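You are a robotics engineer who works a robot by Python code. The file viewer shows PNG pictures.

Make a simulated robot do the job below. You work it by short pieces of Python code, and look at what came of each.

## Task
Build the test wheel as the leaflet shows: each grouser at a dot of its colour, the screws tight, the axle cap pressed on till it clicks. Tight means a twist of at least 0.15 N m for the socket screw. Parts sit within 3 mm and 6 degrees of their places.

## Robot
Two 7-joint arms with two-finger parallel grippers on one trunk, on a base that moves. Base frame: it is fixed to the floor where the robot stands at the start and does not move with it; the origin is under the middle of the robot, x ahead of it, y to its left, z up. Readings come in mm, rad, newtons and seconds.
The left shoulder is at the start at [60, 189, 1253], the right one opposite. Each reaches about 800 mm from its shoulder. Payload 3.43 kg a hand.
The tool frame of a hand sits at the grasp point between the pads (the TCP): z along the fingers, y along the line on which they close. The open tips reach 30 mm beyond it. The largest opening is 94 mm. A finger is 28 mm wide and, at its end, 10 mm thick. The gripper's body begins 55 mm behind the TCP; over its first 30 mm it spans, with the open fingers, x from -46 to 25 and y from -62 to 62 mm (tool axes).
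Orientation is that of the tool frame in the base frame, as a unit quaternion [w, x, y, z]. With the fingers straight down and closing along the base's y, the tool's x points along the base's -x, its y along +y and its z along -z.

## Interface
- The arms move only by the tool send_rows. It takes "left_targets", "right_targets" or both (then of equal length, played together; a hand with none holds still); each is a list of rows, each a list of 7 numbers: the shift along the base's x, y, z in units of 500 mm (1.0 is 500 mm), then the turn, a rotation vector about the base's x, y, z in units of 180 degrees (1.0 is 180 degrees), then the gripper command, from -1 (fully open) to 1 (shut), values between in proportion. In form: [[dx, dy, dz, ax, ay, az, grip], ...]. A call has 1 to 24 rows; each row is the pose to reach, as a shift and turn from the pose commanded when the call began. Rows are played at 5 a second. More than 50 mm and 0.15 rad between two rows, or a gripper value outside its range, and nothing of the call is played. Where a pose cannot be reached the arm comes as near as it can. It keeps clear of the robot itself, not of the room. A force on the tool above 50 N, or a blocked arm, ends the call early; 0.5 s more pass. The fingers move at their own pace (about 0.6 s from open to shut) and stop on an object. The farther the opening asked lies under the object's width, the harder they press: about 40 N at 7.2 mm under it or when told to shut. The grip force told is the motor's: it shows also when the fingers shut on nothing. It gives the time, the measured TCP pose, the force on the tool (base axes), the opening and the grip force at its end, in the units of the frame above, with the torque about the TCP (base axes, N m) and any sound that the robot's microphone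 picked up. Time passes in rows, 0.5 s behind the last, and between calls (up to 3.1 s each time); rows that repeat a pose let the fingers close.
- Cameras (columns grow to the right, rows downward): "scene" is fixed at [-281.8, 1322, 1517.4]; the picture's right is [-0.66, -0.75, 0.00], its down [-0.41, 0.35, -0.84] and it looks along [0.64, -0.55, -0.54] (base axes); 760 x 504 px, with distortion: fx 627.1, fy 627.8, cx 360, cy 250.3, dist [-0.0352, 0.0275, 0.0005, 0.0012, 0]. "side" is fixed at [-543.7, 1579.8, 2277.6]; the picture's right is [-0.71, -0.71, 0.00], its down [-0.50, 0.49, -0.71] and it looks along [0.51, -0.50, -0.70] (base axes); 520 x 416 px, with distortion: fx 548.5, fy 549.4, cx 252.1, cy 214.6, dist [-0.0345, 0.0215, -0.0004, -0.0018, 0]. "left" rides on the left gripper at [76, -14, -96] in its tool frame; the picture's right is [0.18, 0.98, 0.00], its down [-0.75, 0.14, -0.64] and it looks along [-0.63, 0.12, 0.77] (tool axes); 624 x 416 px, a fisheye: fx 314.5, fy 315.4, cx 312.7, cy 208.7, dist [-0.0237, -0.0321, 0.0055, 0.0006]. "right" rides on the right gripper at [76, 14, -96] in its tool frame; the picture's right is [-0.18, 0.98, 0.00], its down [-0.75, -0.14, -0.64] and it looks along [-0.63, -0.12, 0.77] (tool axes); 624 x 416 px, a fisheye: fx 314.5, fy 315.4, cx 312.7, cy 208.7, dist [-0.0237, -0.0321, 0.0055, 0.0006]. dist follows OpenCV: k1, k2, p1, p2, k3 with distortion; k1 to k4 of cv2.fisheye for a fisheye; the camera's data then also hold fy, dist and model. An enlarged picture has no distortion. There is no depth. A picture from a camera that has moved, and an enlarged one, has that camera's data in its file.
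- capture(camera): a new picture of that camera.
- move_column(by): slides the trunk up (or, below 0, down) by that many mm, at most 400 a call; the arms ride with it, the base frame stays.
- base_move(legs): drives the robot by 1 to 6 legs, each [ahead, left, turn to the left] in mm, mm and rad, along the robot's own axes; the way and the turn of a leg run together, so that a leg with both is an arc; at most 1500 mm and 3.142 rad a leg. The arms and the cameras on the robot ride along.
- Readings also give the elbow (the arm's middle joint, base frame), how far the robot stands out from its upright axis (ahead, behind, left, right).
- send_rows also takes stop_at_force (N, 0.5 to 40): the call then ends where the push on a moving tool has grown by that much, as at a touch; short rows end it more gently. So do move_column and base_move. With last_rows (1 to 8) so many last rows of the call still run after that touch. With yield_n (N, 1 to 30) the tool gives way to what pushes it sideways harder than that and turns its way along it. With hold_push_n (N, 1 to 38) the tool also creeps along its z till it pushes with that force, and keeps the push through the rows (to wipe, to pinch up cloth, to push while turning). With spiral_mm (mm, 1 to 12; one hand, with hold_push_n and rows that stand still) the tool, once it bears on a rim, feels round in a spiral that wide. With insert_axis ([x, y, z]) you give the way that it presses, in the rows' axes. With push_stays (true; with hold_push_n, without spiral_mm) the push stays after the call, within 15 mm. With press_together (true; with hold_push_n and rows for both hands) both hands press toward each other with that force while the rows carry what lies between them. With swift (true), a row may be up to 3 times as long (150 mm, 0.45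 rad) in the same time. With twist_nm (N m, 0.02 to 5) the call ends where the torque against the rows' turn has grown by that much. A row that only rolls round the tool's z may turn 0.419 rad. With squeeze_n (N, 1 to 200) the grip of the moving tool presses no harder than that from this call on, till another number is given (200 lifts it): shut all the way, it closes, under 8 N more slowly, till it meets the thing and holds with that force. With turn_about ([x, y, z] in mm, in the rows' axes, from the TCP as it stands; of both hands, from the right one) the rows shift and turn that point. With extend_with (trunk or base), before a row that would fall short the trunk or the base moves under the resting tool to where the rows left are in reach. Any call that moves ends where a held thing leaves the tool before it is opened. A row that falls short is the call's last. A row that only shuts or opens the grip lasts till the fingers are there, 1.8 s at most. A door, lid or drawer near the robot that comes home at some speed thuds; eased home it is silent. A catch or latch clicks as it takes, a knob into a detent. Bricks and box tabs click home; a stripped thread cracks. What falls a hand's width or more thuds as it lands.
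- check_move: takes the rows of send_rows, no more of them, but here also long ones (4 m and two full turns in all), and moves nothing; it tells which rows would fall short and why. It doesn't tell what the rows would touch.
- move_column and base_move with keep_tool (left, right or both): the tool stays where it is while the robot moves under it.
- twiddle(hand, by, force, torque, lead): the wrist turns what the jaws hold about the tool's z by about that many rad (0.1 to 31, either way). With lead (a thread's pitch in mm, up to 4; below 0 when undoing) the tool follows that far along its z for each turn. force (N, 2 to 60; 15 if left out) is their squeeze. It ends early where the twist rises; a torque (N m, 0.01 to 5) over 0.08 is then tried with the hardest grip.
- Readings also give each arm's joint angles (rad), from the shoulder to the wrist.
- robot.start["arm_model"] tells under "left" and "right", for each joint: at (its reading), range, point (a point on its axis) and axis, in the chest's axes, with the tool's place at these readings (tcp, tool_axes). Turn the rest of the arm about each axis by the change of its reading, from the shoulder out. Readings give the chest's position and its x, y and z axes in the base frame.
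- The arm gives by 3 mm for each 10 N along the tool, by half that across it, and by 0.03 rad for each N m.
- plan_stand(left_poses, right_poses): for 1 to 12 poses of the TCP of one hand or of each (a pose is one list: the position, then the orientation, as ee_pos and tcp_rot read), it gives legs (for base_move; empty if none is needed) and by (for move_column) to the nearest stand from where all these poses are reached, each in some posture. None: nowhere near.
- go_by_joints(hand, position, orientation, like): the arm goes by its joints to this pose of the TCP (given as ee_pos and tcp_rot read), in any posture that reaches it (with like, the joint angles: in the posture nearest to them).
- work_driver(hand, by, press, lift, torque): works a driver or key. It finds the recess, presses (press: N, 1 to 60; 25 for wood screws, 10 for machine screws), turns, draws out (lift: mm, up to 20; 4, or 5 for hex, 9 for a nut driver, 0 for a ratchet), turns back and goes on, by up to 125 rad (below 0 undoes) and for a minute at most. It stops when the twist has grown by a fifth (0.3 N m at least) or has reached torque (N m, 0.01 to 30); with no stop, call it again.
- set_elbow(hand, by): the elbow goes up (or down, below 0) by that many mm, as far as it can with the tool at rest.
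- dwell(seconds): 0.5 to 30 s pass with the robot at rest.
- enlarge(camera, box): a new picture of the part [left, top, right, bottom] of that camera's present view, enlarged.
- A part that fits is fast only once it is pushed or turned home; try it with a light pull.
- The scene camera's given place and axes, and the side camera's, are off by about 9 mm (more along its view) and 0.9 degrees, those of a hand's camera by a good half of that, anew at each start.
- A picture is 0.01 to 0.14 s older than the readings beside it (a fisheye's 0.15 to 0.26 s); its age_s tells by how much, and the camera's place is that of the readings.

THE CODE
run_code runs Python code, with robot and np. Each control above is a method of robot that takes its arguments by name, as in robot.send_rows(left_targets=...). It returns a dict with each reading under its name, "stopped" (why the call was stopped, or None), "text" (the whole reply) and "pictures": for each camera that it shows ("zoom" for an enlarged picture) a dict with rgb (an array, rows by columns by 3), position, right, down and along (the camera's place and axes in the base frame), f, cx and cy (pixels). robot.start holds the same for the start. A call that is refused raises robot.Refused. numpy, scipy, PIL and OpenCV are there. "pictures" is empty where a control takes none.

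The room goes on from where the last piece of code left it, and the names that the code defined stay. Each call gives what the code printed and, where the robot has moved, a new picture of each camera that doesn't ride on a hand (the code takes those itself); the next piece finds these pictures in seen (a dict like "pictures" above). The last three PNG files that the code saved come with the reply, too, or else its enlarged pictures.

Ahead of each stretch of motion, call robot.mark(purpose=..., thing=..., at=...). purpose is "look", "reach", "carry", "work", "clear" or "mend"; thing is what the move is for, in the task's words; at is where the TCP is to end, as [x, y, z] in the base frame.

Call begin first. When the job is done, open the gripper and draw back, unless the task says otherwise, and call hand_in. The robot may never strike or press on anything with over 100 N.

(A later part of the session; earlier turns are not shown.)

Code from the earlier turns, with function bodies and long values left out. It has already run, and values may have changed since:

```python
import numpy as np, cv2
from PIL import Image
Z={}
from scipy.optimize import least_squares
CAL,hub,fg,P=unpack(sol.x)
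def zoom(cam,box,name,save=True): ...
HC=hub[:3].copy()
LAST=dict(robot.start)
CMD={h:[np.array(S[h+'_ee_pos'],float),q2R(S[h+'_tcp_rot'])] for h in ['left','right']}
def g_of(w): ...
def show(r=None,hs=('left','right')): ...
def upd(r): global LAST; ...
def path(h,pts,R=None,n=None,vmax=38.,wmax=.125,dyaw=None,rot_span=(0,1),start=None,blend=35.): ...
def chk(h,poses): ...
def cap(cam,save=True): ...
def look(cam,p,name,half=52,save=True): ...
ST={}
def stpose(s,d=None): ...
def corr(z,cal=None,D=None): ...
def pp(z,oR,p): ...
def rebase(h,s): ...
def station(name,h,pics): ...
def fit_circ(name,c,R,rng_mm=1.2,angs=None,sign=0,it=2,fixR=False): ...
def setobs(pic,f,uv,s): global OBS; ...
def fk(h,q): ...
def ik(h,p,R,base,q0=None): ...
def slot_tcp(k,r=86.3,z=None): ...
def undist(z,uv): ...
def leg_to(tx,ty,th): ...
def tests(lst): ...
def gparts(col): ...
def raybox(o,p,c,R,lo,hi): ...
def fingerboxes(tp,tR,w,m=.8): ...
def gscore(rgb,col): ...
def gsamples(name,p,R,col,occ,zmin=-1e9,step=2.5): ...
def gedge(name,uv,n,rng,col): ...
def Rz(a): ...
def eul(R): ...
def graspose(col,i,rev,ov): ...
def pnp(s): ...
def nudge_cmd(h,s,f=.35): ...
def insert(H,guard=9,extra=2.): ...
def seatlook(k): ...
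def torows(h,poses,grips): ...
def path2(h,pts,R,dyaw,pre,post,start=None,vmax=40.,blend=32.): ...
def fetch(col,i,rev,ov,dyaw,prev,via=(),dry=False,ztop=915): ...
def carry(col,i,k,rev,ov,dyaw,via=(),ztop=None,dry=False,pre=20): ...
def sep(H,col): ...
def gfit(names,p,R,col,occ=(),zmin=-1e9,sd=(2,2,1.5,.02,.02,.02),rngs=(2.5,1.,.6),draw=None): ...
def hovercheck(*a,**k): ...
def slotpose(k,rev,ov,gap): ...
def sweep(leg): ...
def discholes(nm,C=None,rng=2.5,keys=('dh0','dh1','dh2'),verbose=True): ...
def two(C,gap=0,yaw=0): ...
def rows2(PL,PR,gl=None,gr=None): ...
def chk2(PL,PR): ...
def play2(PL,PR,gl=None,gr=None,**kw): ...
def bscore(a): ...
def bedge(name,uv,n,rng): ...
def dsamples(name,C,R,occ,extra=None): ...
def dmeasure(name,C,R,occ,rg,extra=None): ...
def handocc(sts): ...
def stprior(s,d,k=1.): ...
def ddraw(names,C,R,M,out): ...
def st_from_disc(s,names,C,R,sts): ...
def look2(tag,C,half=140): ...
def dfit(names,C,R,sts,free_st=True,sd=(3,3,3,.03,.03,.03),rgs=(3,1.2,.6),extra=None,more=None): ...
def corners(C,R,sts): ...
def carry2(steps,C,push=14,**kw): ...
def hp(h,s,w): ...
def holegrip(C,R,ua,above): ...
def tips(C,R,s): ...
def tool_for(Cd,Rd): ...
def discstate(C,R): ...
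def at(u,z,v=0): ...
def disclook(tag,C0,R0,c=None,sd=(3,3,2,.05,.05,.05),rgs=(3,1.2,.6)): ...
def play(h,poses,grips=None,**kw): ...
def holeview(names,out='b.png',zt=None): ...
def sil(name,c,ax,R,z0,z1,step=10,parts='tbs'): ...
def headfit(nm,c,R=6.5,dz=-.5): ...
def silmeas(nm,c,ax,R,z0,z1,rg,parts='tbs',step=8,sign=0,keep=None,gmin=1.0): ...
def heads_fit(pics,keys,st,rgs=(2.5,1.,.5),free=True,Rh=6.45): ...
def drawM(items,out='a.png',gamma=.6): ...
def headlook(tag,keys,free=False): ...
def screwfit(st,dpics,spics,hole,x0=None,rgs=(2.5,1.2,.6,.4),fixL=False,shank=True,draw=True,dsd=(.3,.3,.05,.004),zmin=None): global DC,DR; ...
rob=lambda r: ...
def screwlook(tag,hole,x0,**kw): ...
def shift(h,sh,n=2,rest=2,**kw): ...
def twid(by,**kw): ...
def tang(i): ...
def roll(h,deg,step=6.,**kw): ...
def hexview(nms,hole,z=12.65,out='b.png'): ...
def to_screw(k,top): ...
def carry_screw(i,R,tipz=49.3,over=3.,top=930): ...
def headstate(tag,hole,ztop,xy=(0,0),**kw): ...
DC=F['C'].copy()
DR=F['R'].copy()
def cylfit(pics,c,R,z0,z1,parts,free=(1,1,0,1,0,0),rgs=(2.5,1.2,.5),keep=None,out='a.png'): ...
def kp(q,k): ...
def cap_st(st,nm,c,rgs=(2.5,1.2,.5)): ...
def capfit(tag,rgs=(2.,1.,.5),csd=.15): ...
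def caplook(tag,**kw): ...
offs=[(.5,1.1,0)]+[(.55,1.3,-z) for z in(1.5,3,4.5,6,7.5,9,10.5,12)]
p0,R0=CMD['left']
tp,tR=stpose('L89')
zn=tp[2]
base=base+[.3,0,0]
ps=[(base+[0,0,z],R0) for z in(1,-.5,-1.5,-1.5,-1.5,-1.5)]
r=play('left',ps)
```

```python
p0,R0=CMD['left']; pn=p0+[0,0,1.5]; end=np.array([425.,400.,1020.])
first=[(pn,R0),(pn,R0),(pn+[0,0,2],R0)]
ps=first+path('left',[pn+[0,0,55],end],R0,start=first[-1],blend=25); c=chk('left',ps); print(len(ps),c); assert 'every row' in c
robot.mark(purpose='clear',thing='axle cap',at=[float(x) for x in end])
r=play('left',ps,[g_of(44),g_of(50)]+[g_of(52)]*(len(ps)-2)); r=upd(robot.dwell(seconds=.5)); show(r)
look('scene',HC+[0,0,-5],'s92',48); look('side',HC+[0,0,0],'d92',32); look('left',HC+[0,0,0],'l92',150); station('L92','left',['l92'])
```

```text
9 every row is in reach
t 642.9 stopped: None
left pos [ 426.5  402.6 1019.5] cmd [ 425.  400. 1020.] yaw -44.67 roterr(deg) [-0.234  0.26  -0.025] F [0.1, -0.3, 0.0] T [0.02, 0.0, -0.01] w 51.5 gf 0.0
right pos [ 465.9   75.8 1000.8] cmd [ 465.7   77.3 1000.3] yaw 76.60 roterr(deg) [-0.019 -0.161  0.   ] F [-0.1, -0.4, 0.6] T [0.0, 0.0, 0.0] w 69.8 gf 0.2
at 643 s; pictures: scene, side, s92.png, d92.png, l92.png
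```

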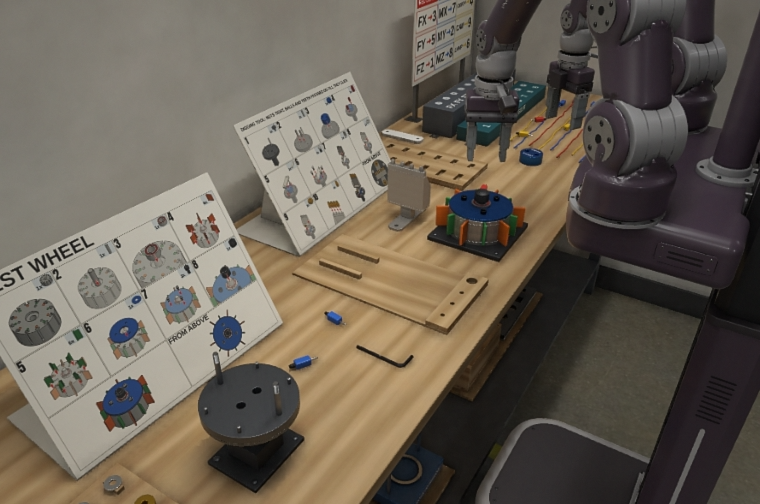

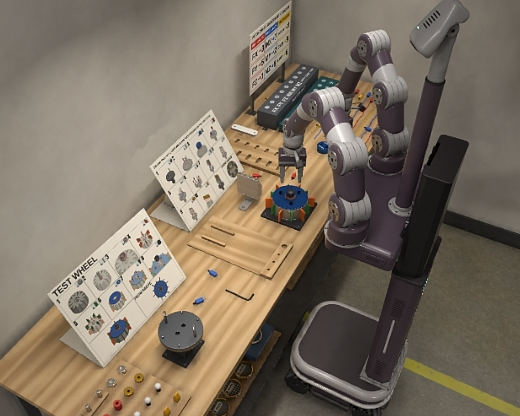

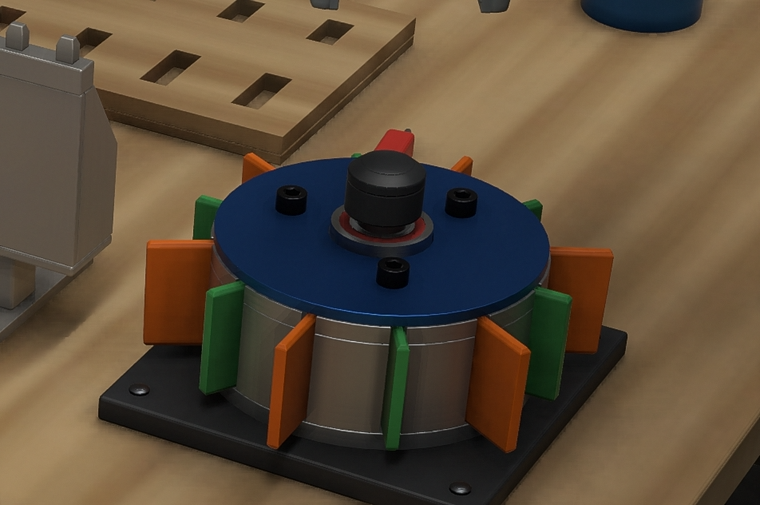

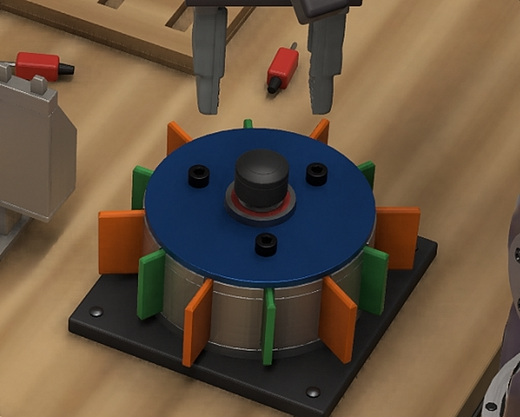

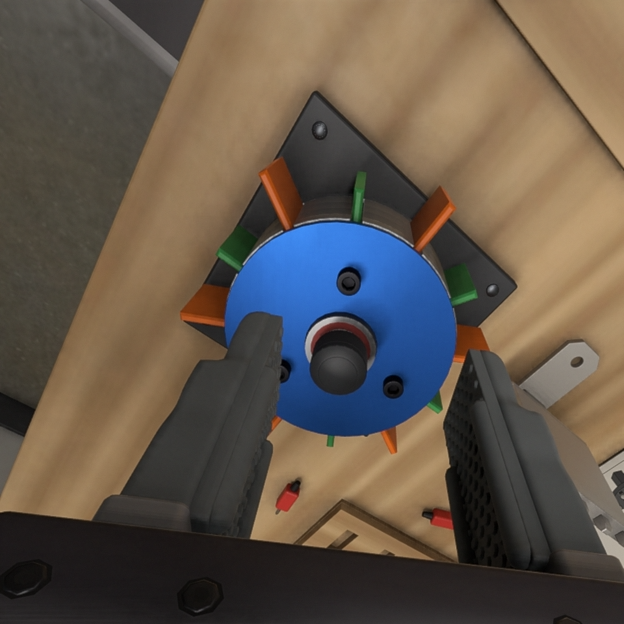

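```python
look('scene',HC+[0,0,14],'s93',20,save=False)
ez=np.array([0,0,1.])
print('cap'); xc=cylfit(['s93'],[*P['axtop'][:2],HC[2]],15.93,15.5,33.6,'sb',free=(0,0,0,0,1,0),rgs=(1.5,.6),out='t.png')
for i in range(3):
    print('screw',i); cylfit(['s93'],P['hole%d'%i],6.45,4.9,12.3,'t',free=(0,0,0,0,0,1),rgs=(1.,.5),out='t.png')
zoom('scene',[85,365,175,440],'leaf_end',save=False)
a=Z['s93']['rgb']; b=Z['leaf_end']['rgb']; b=cv2.resize(b,(int(b.shape[1]*a.shape[0]/b.shape[0]),a.shape[0]))
Image.fromarray(np.hstack([(255*(a/255.)**.65).astype(np.uint8),b])).save('a.png')
s0=robot.start['pictures']['scene']['rgb']; s1=cap('scene',False)['rgb']
Image.fromarray(np.hstack([s0,s1])).save('b.png')
d0=robot.start['pictures']['side']['rgb']; d1=cap('side',False)['rgb']
Image.fromarray(cv2.resize(np.hstack([d0,d1]),None,fx=1.4,fy=1.4)).save('c.png')
```

```text
cap
[464.82 351.1  848.77  15.93  16.04  33.6 ] med 0.97 sd [0.   0.   0.   0.   0.05 0.  ]
screw 0
[504.06 362.67 848.77   6.45   4.9   12.43] med 0.33 sd [0.   0.   0.   0.   0.   0.04]
screw 1
[434.92 379.15 848.77   6.45   4.9   12.48] med 0.45 sd [0.   0.   0.   0.   0.   0.04]
screw 2
[455.21 311.04 848.77   6.45   4.9   12.42] med 0.31 sd [0.   0.   0.   0.   0.   0.04]
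at 643 s; pictures: a.png, b.png, c.png
```

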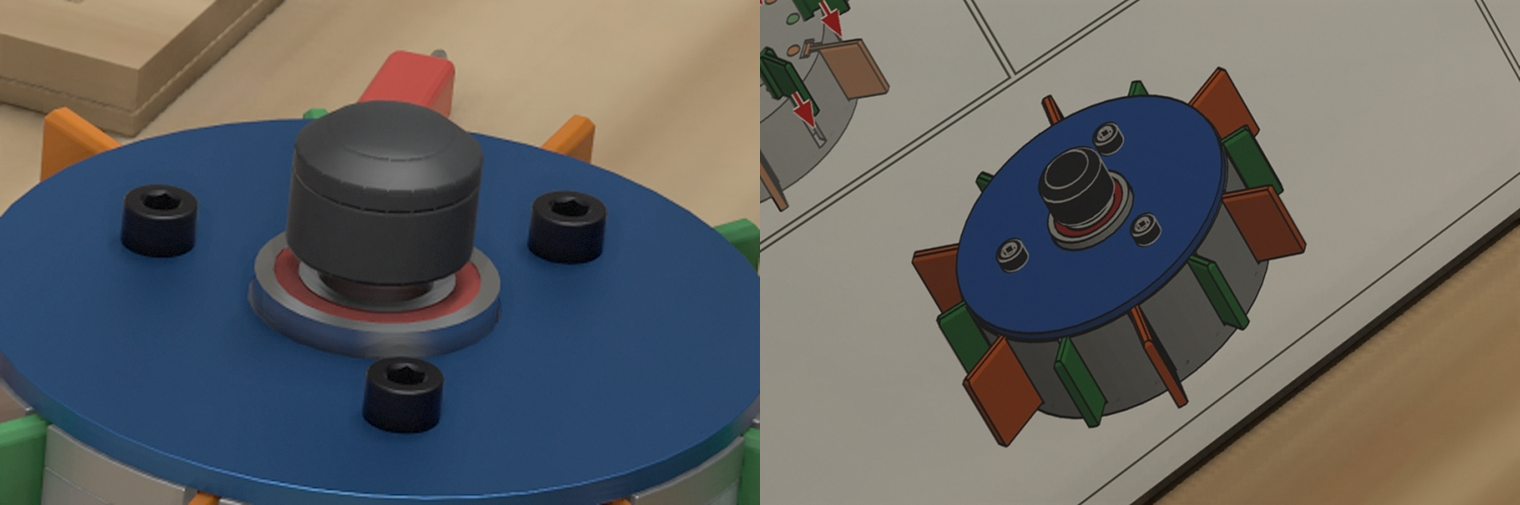

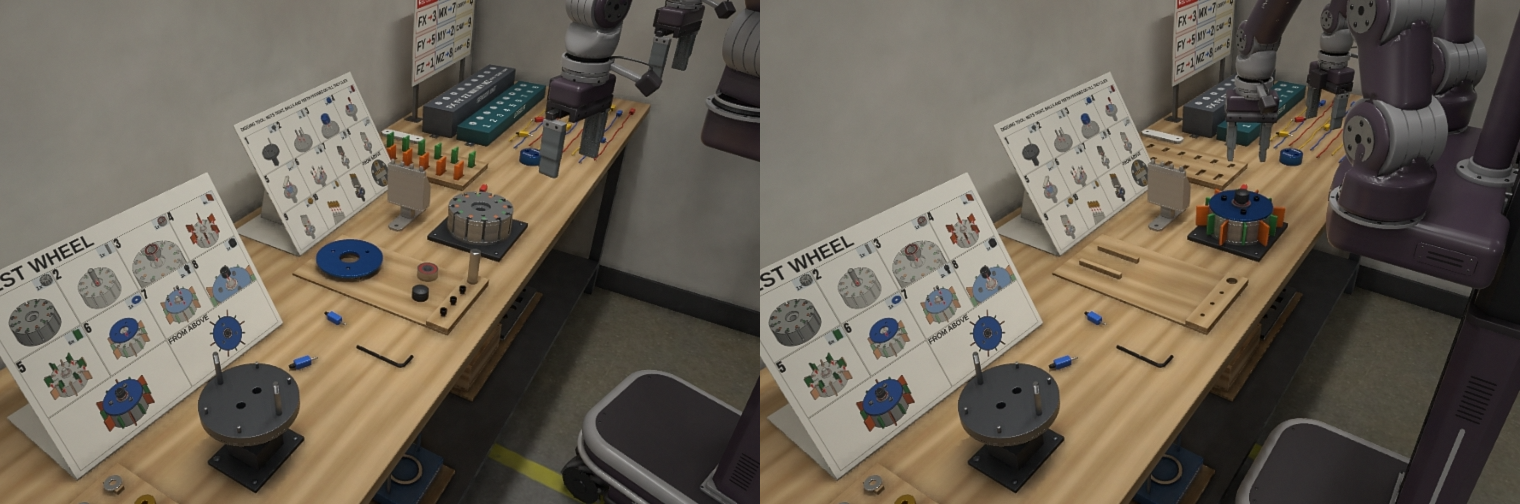

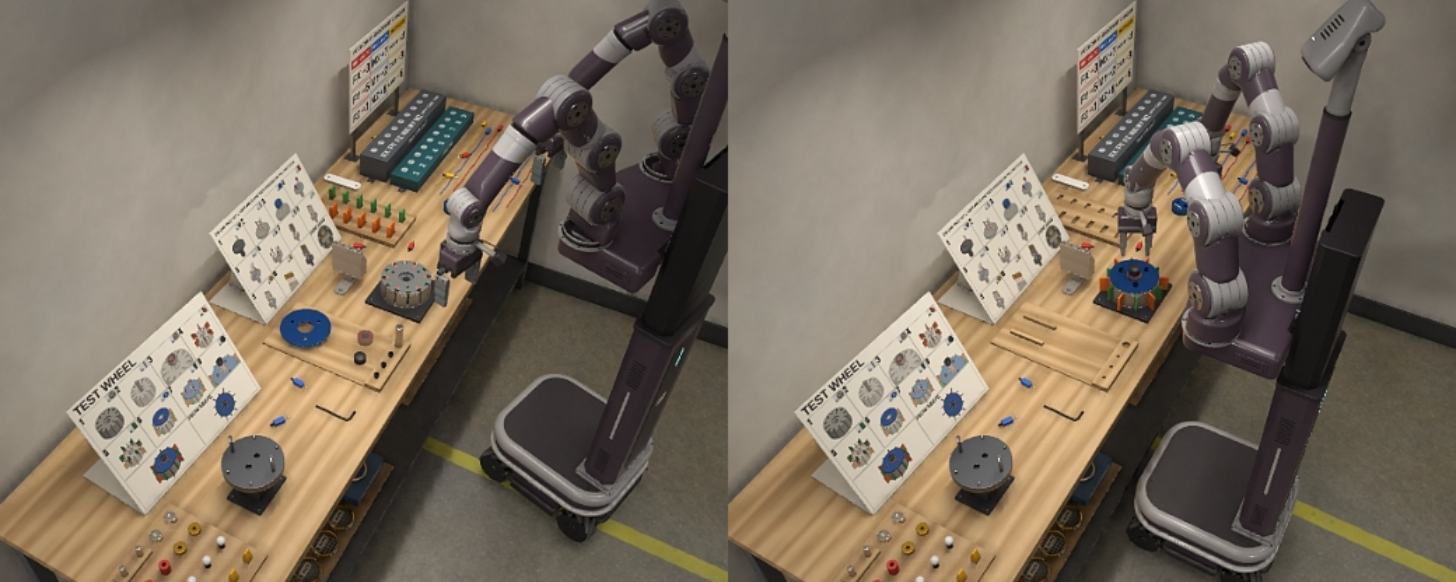

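```python
look('left',HC+[0,0,25],'l93_s',40,save=False); Z['l93_s']['st']='L92'
st_from_disc('L92',['l92'],DC,DR,['L92'])
xc=cylfit(['s93','l93_s'],[*P['axtop'][:2],HC[2]+15.4],15.93,.2,18.3,{'s93':'sb','l93_s':'tsb'},free=(1,1,1,0,0,0),rgs=(1.5,.8,.5),out='a.png')
print('cap bottom centre - hub centre',(xc[:3]-HC).round(2))
```

```text
L92 [112] med 0.84 [-2.13  0.03  0.85 -1.51 -6.32 -1.48] sd [0.62 0.33 0.47]
[464.14 351.89 865.12  15.93   0.2   18.3 ] med 0.75 sd [0.04 0.04 0.07 0.   0.   0.  ]
cap bottom centre - hub centre [-0.59  0.94 16.35]
at 643 s; pictures: a.png
```

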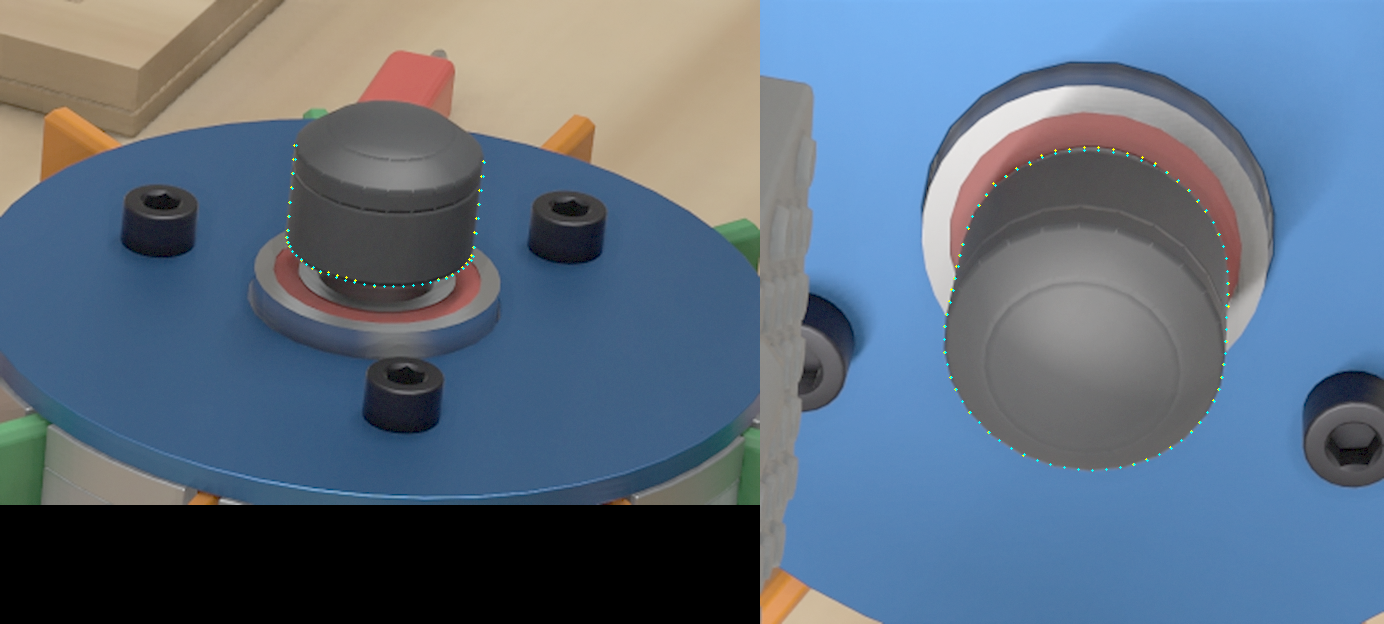

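```python
look('scene',P['axtop']+[0,0,-2],'s94',20,False)
for i in range(3):
    look('left',P['hole%d'%i]+[0,0,12],'l94_%d'%i,20,save=False); Z['l94_%d'%i]['st']='L92'
    P['h%d'%i]=P['hole%d'%i]+[0,0,12.75]
ST['L92']['d']=np.zeros(6); st='L92'; x=np.zeros(6); tp,tR=stpose(st); fb=fingerboxes(tp,tR,52,2)
def occ(o,q):
    d=q-o
    return np.linalg.norm((q-HC)[:2])<50 or any(np.linalg.norm((o+d*(HC[2]+zz-o[2])/d[2]-HC)[:2])<18 for zz in(15,25,37))
for rg in(3,2,1,.6):
    Qd,Ed,Nd=dmeasure('l92',DC,DR,fb,rg,occ)
    MS=[('l94_%d'%i,P['h%d'%i],*silmeas('l94_%d'%i,P['h%d'%i],ez,6.45,-7.7,-.35,rg,'t',8,1)) for i in(0,1)] if rg<2.5 else []
    f=lambda x:np.concatenate([rob(np.concatenate([((pp(Z['l92'],corr(Z['l92'],None,{st:x}),DC+Qd@DR.T)-Ed)*Nd).sum(1)/.5]+[((pp(Z[nm],corr(Z[nm],None,{st:x}),c+Q)-E)*N).sum(1)/2.5 for nm,c,Q,E,N in MS])),stprior(st,x,1.3)])
    o=least_squares(f,x); x=o.x; ST[st]['d']=x.copy()
print(x.round(2),np.median(np.abs(o.fun)))
xc=cylfit(['s94','l93_s'],[*P['axtop'][:2],HC[2]+15.6],15.93,.2,18.3,{'s94':'b','l93_s':'tb'},free=(1,1,1,0,0,0),rgs=(1.5,.8,.5),out='t.png')
print('cap bottom centre - hub centre',(xc[:3]-HC).round(2))
ims=[cv2.resize((255*(Z[n]['rgb'][150:440,230:520]/255.)**.55).astype(np.uint8),None,fx=1.3,fy=1.3) for n in('s88','s89','s91','s94')]
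im=np.ascontiguousarray(np.hstack(ims))
for y in(171,357): cv2.line(im,(0,int((y-150)*1.3)),(im.shape[1],int((y-150)*1.3)),(255,255,0),1)
Image.fromarray(im).save('a.png')
```

```text
[-0.73 -0.56  1.39  0.    0.86 -0.43] 0.4903266258344165
[464.82 351.25 864.62  15.93   0.2   18.3 ] med 0.61 sd [0.05 0.05 0.09 0.   0.   0.  ]
cap bottom centre - hub centre [ 0.09  0.29 15.85]
at 643 s; pictures: t.png, a.png
```

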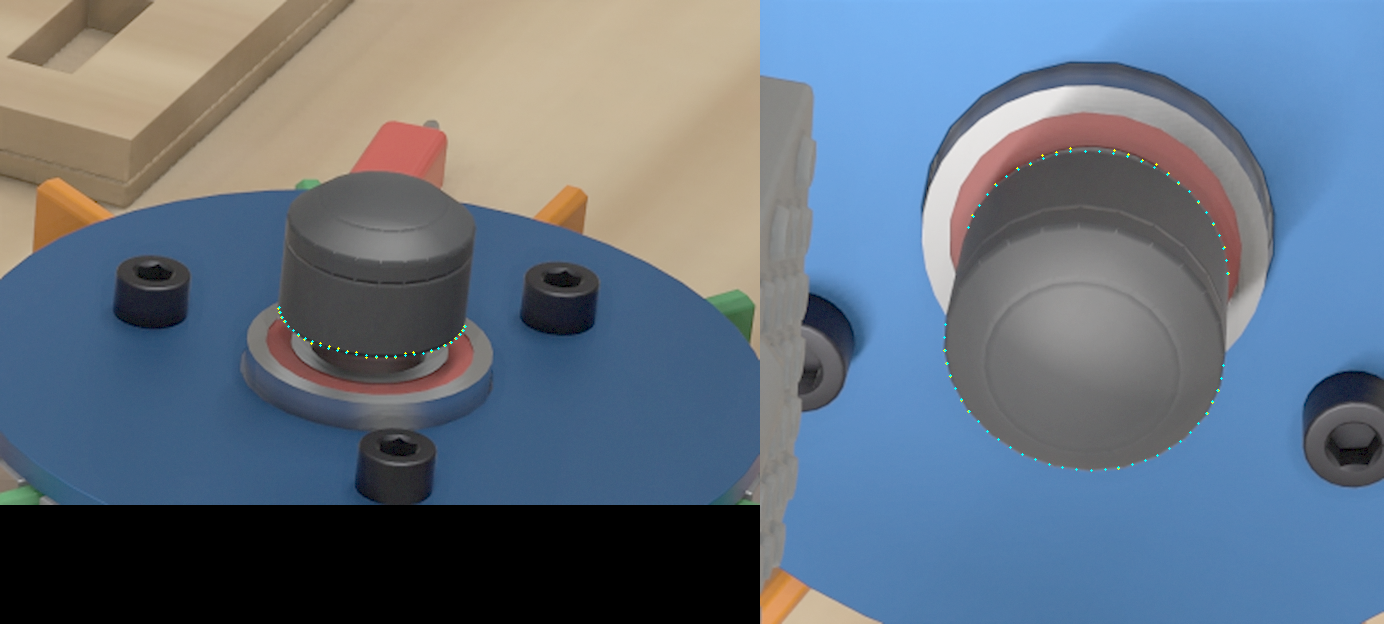

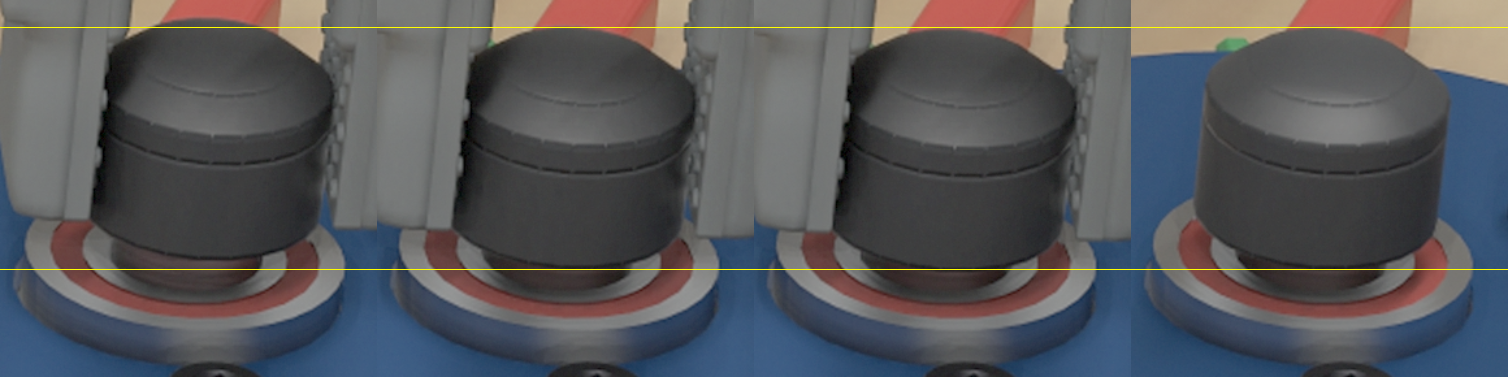

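Request:
hand_in()

```text
Handed in.
```

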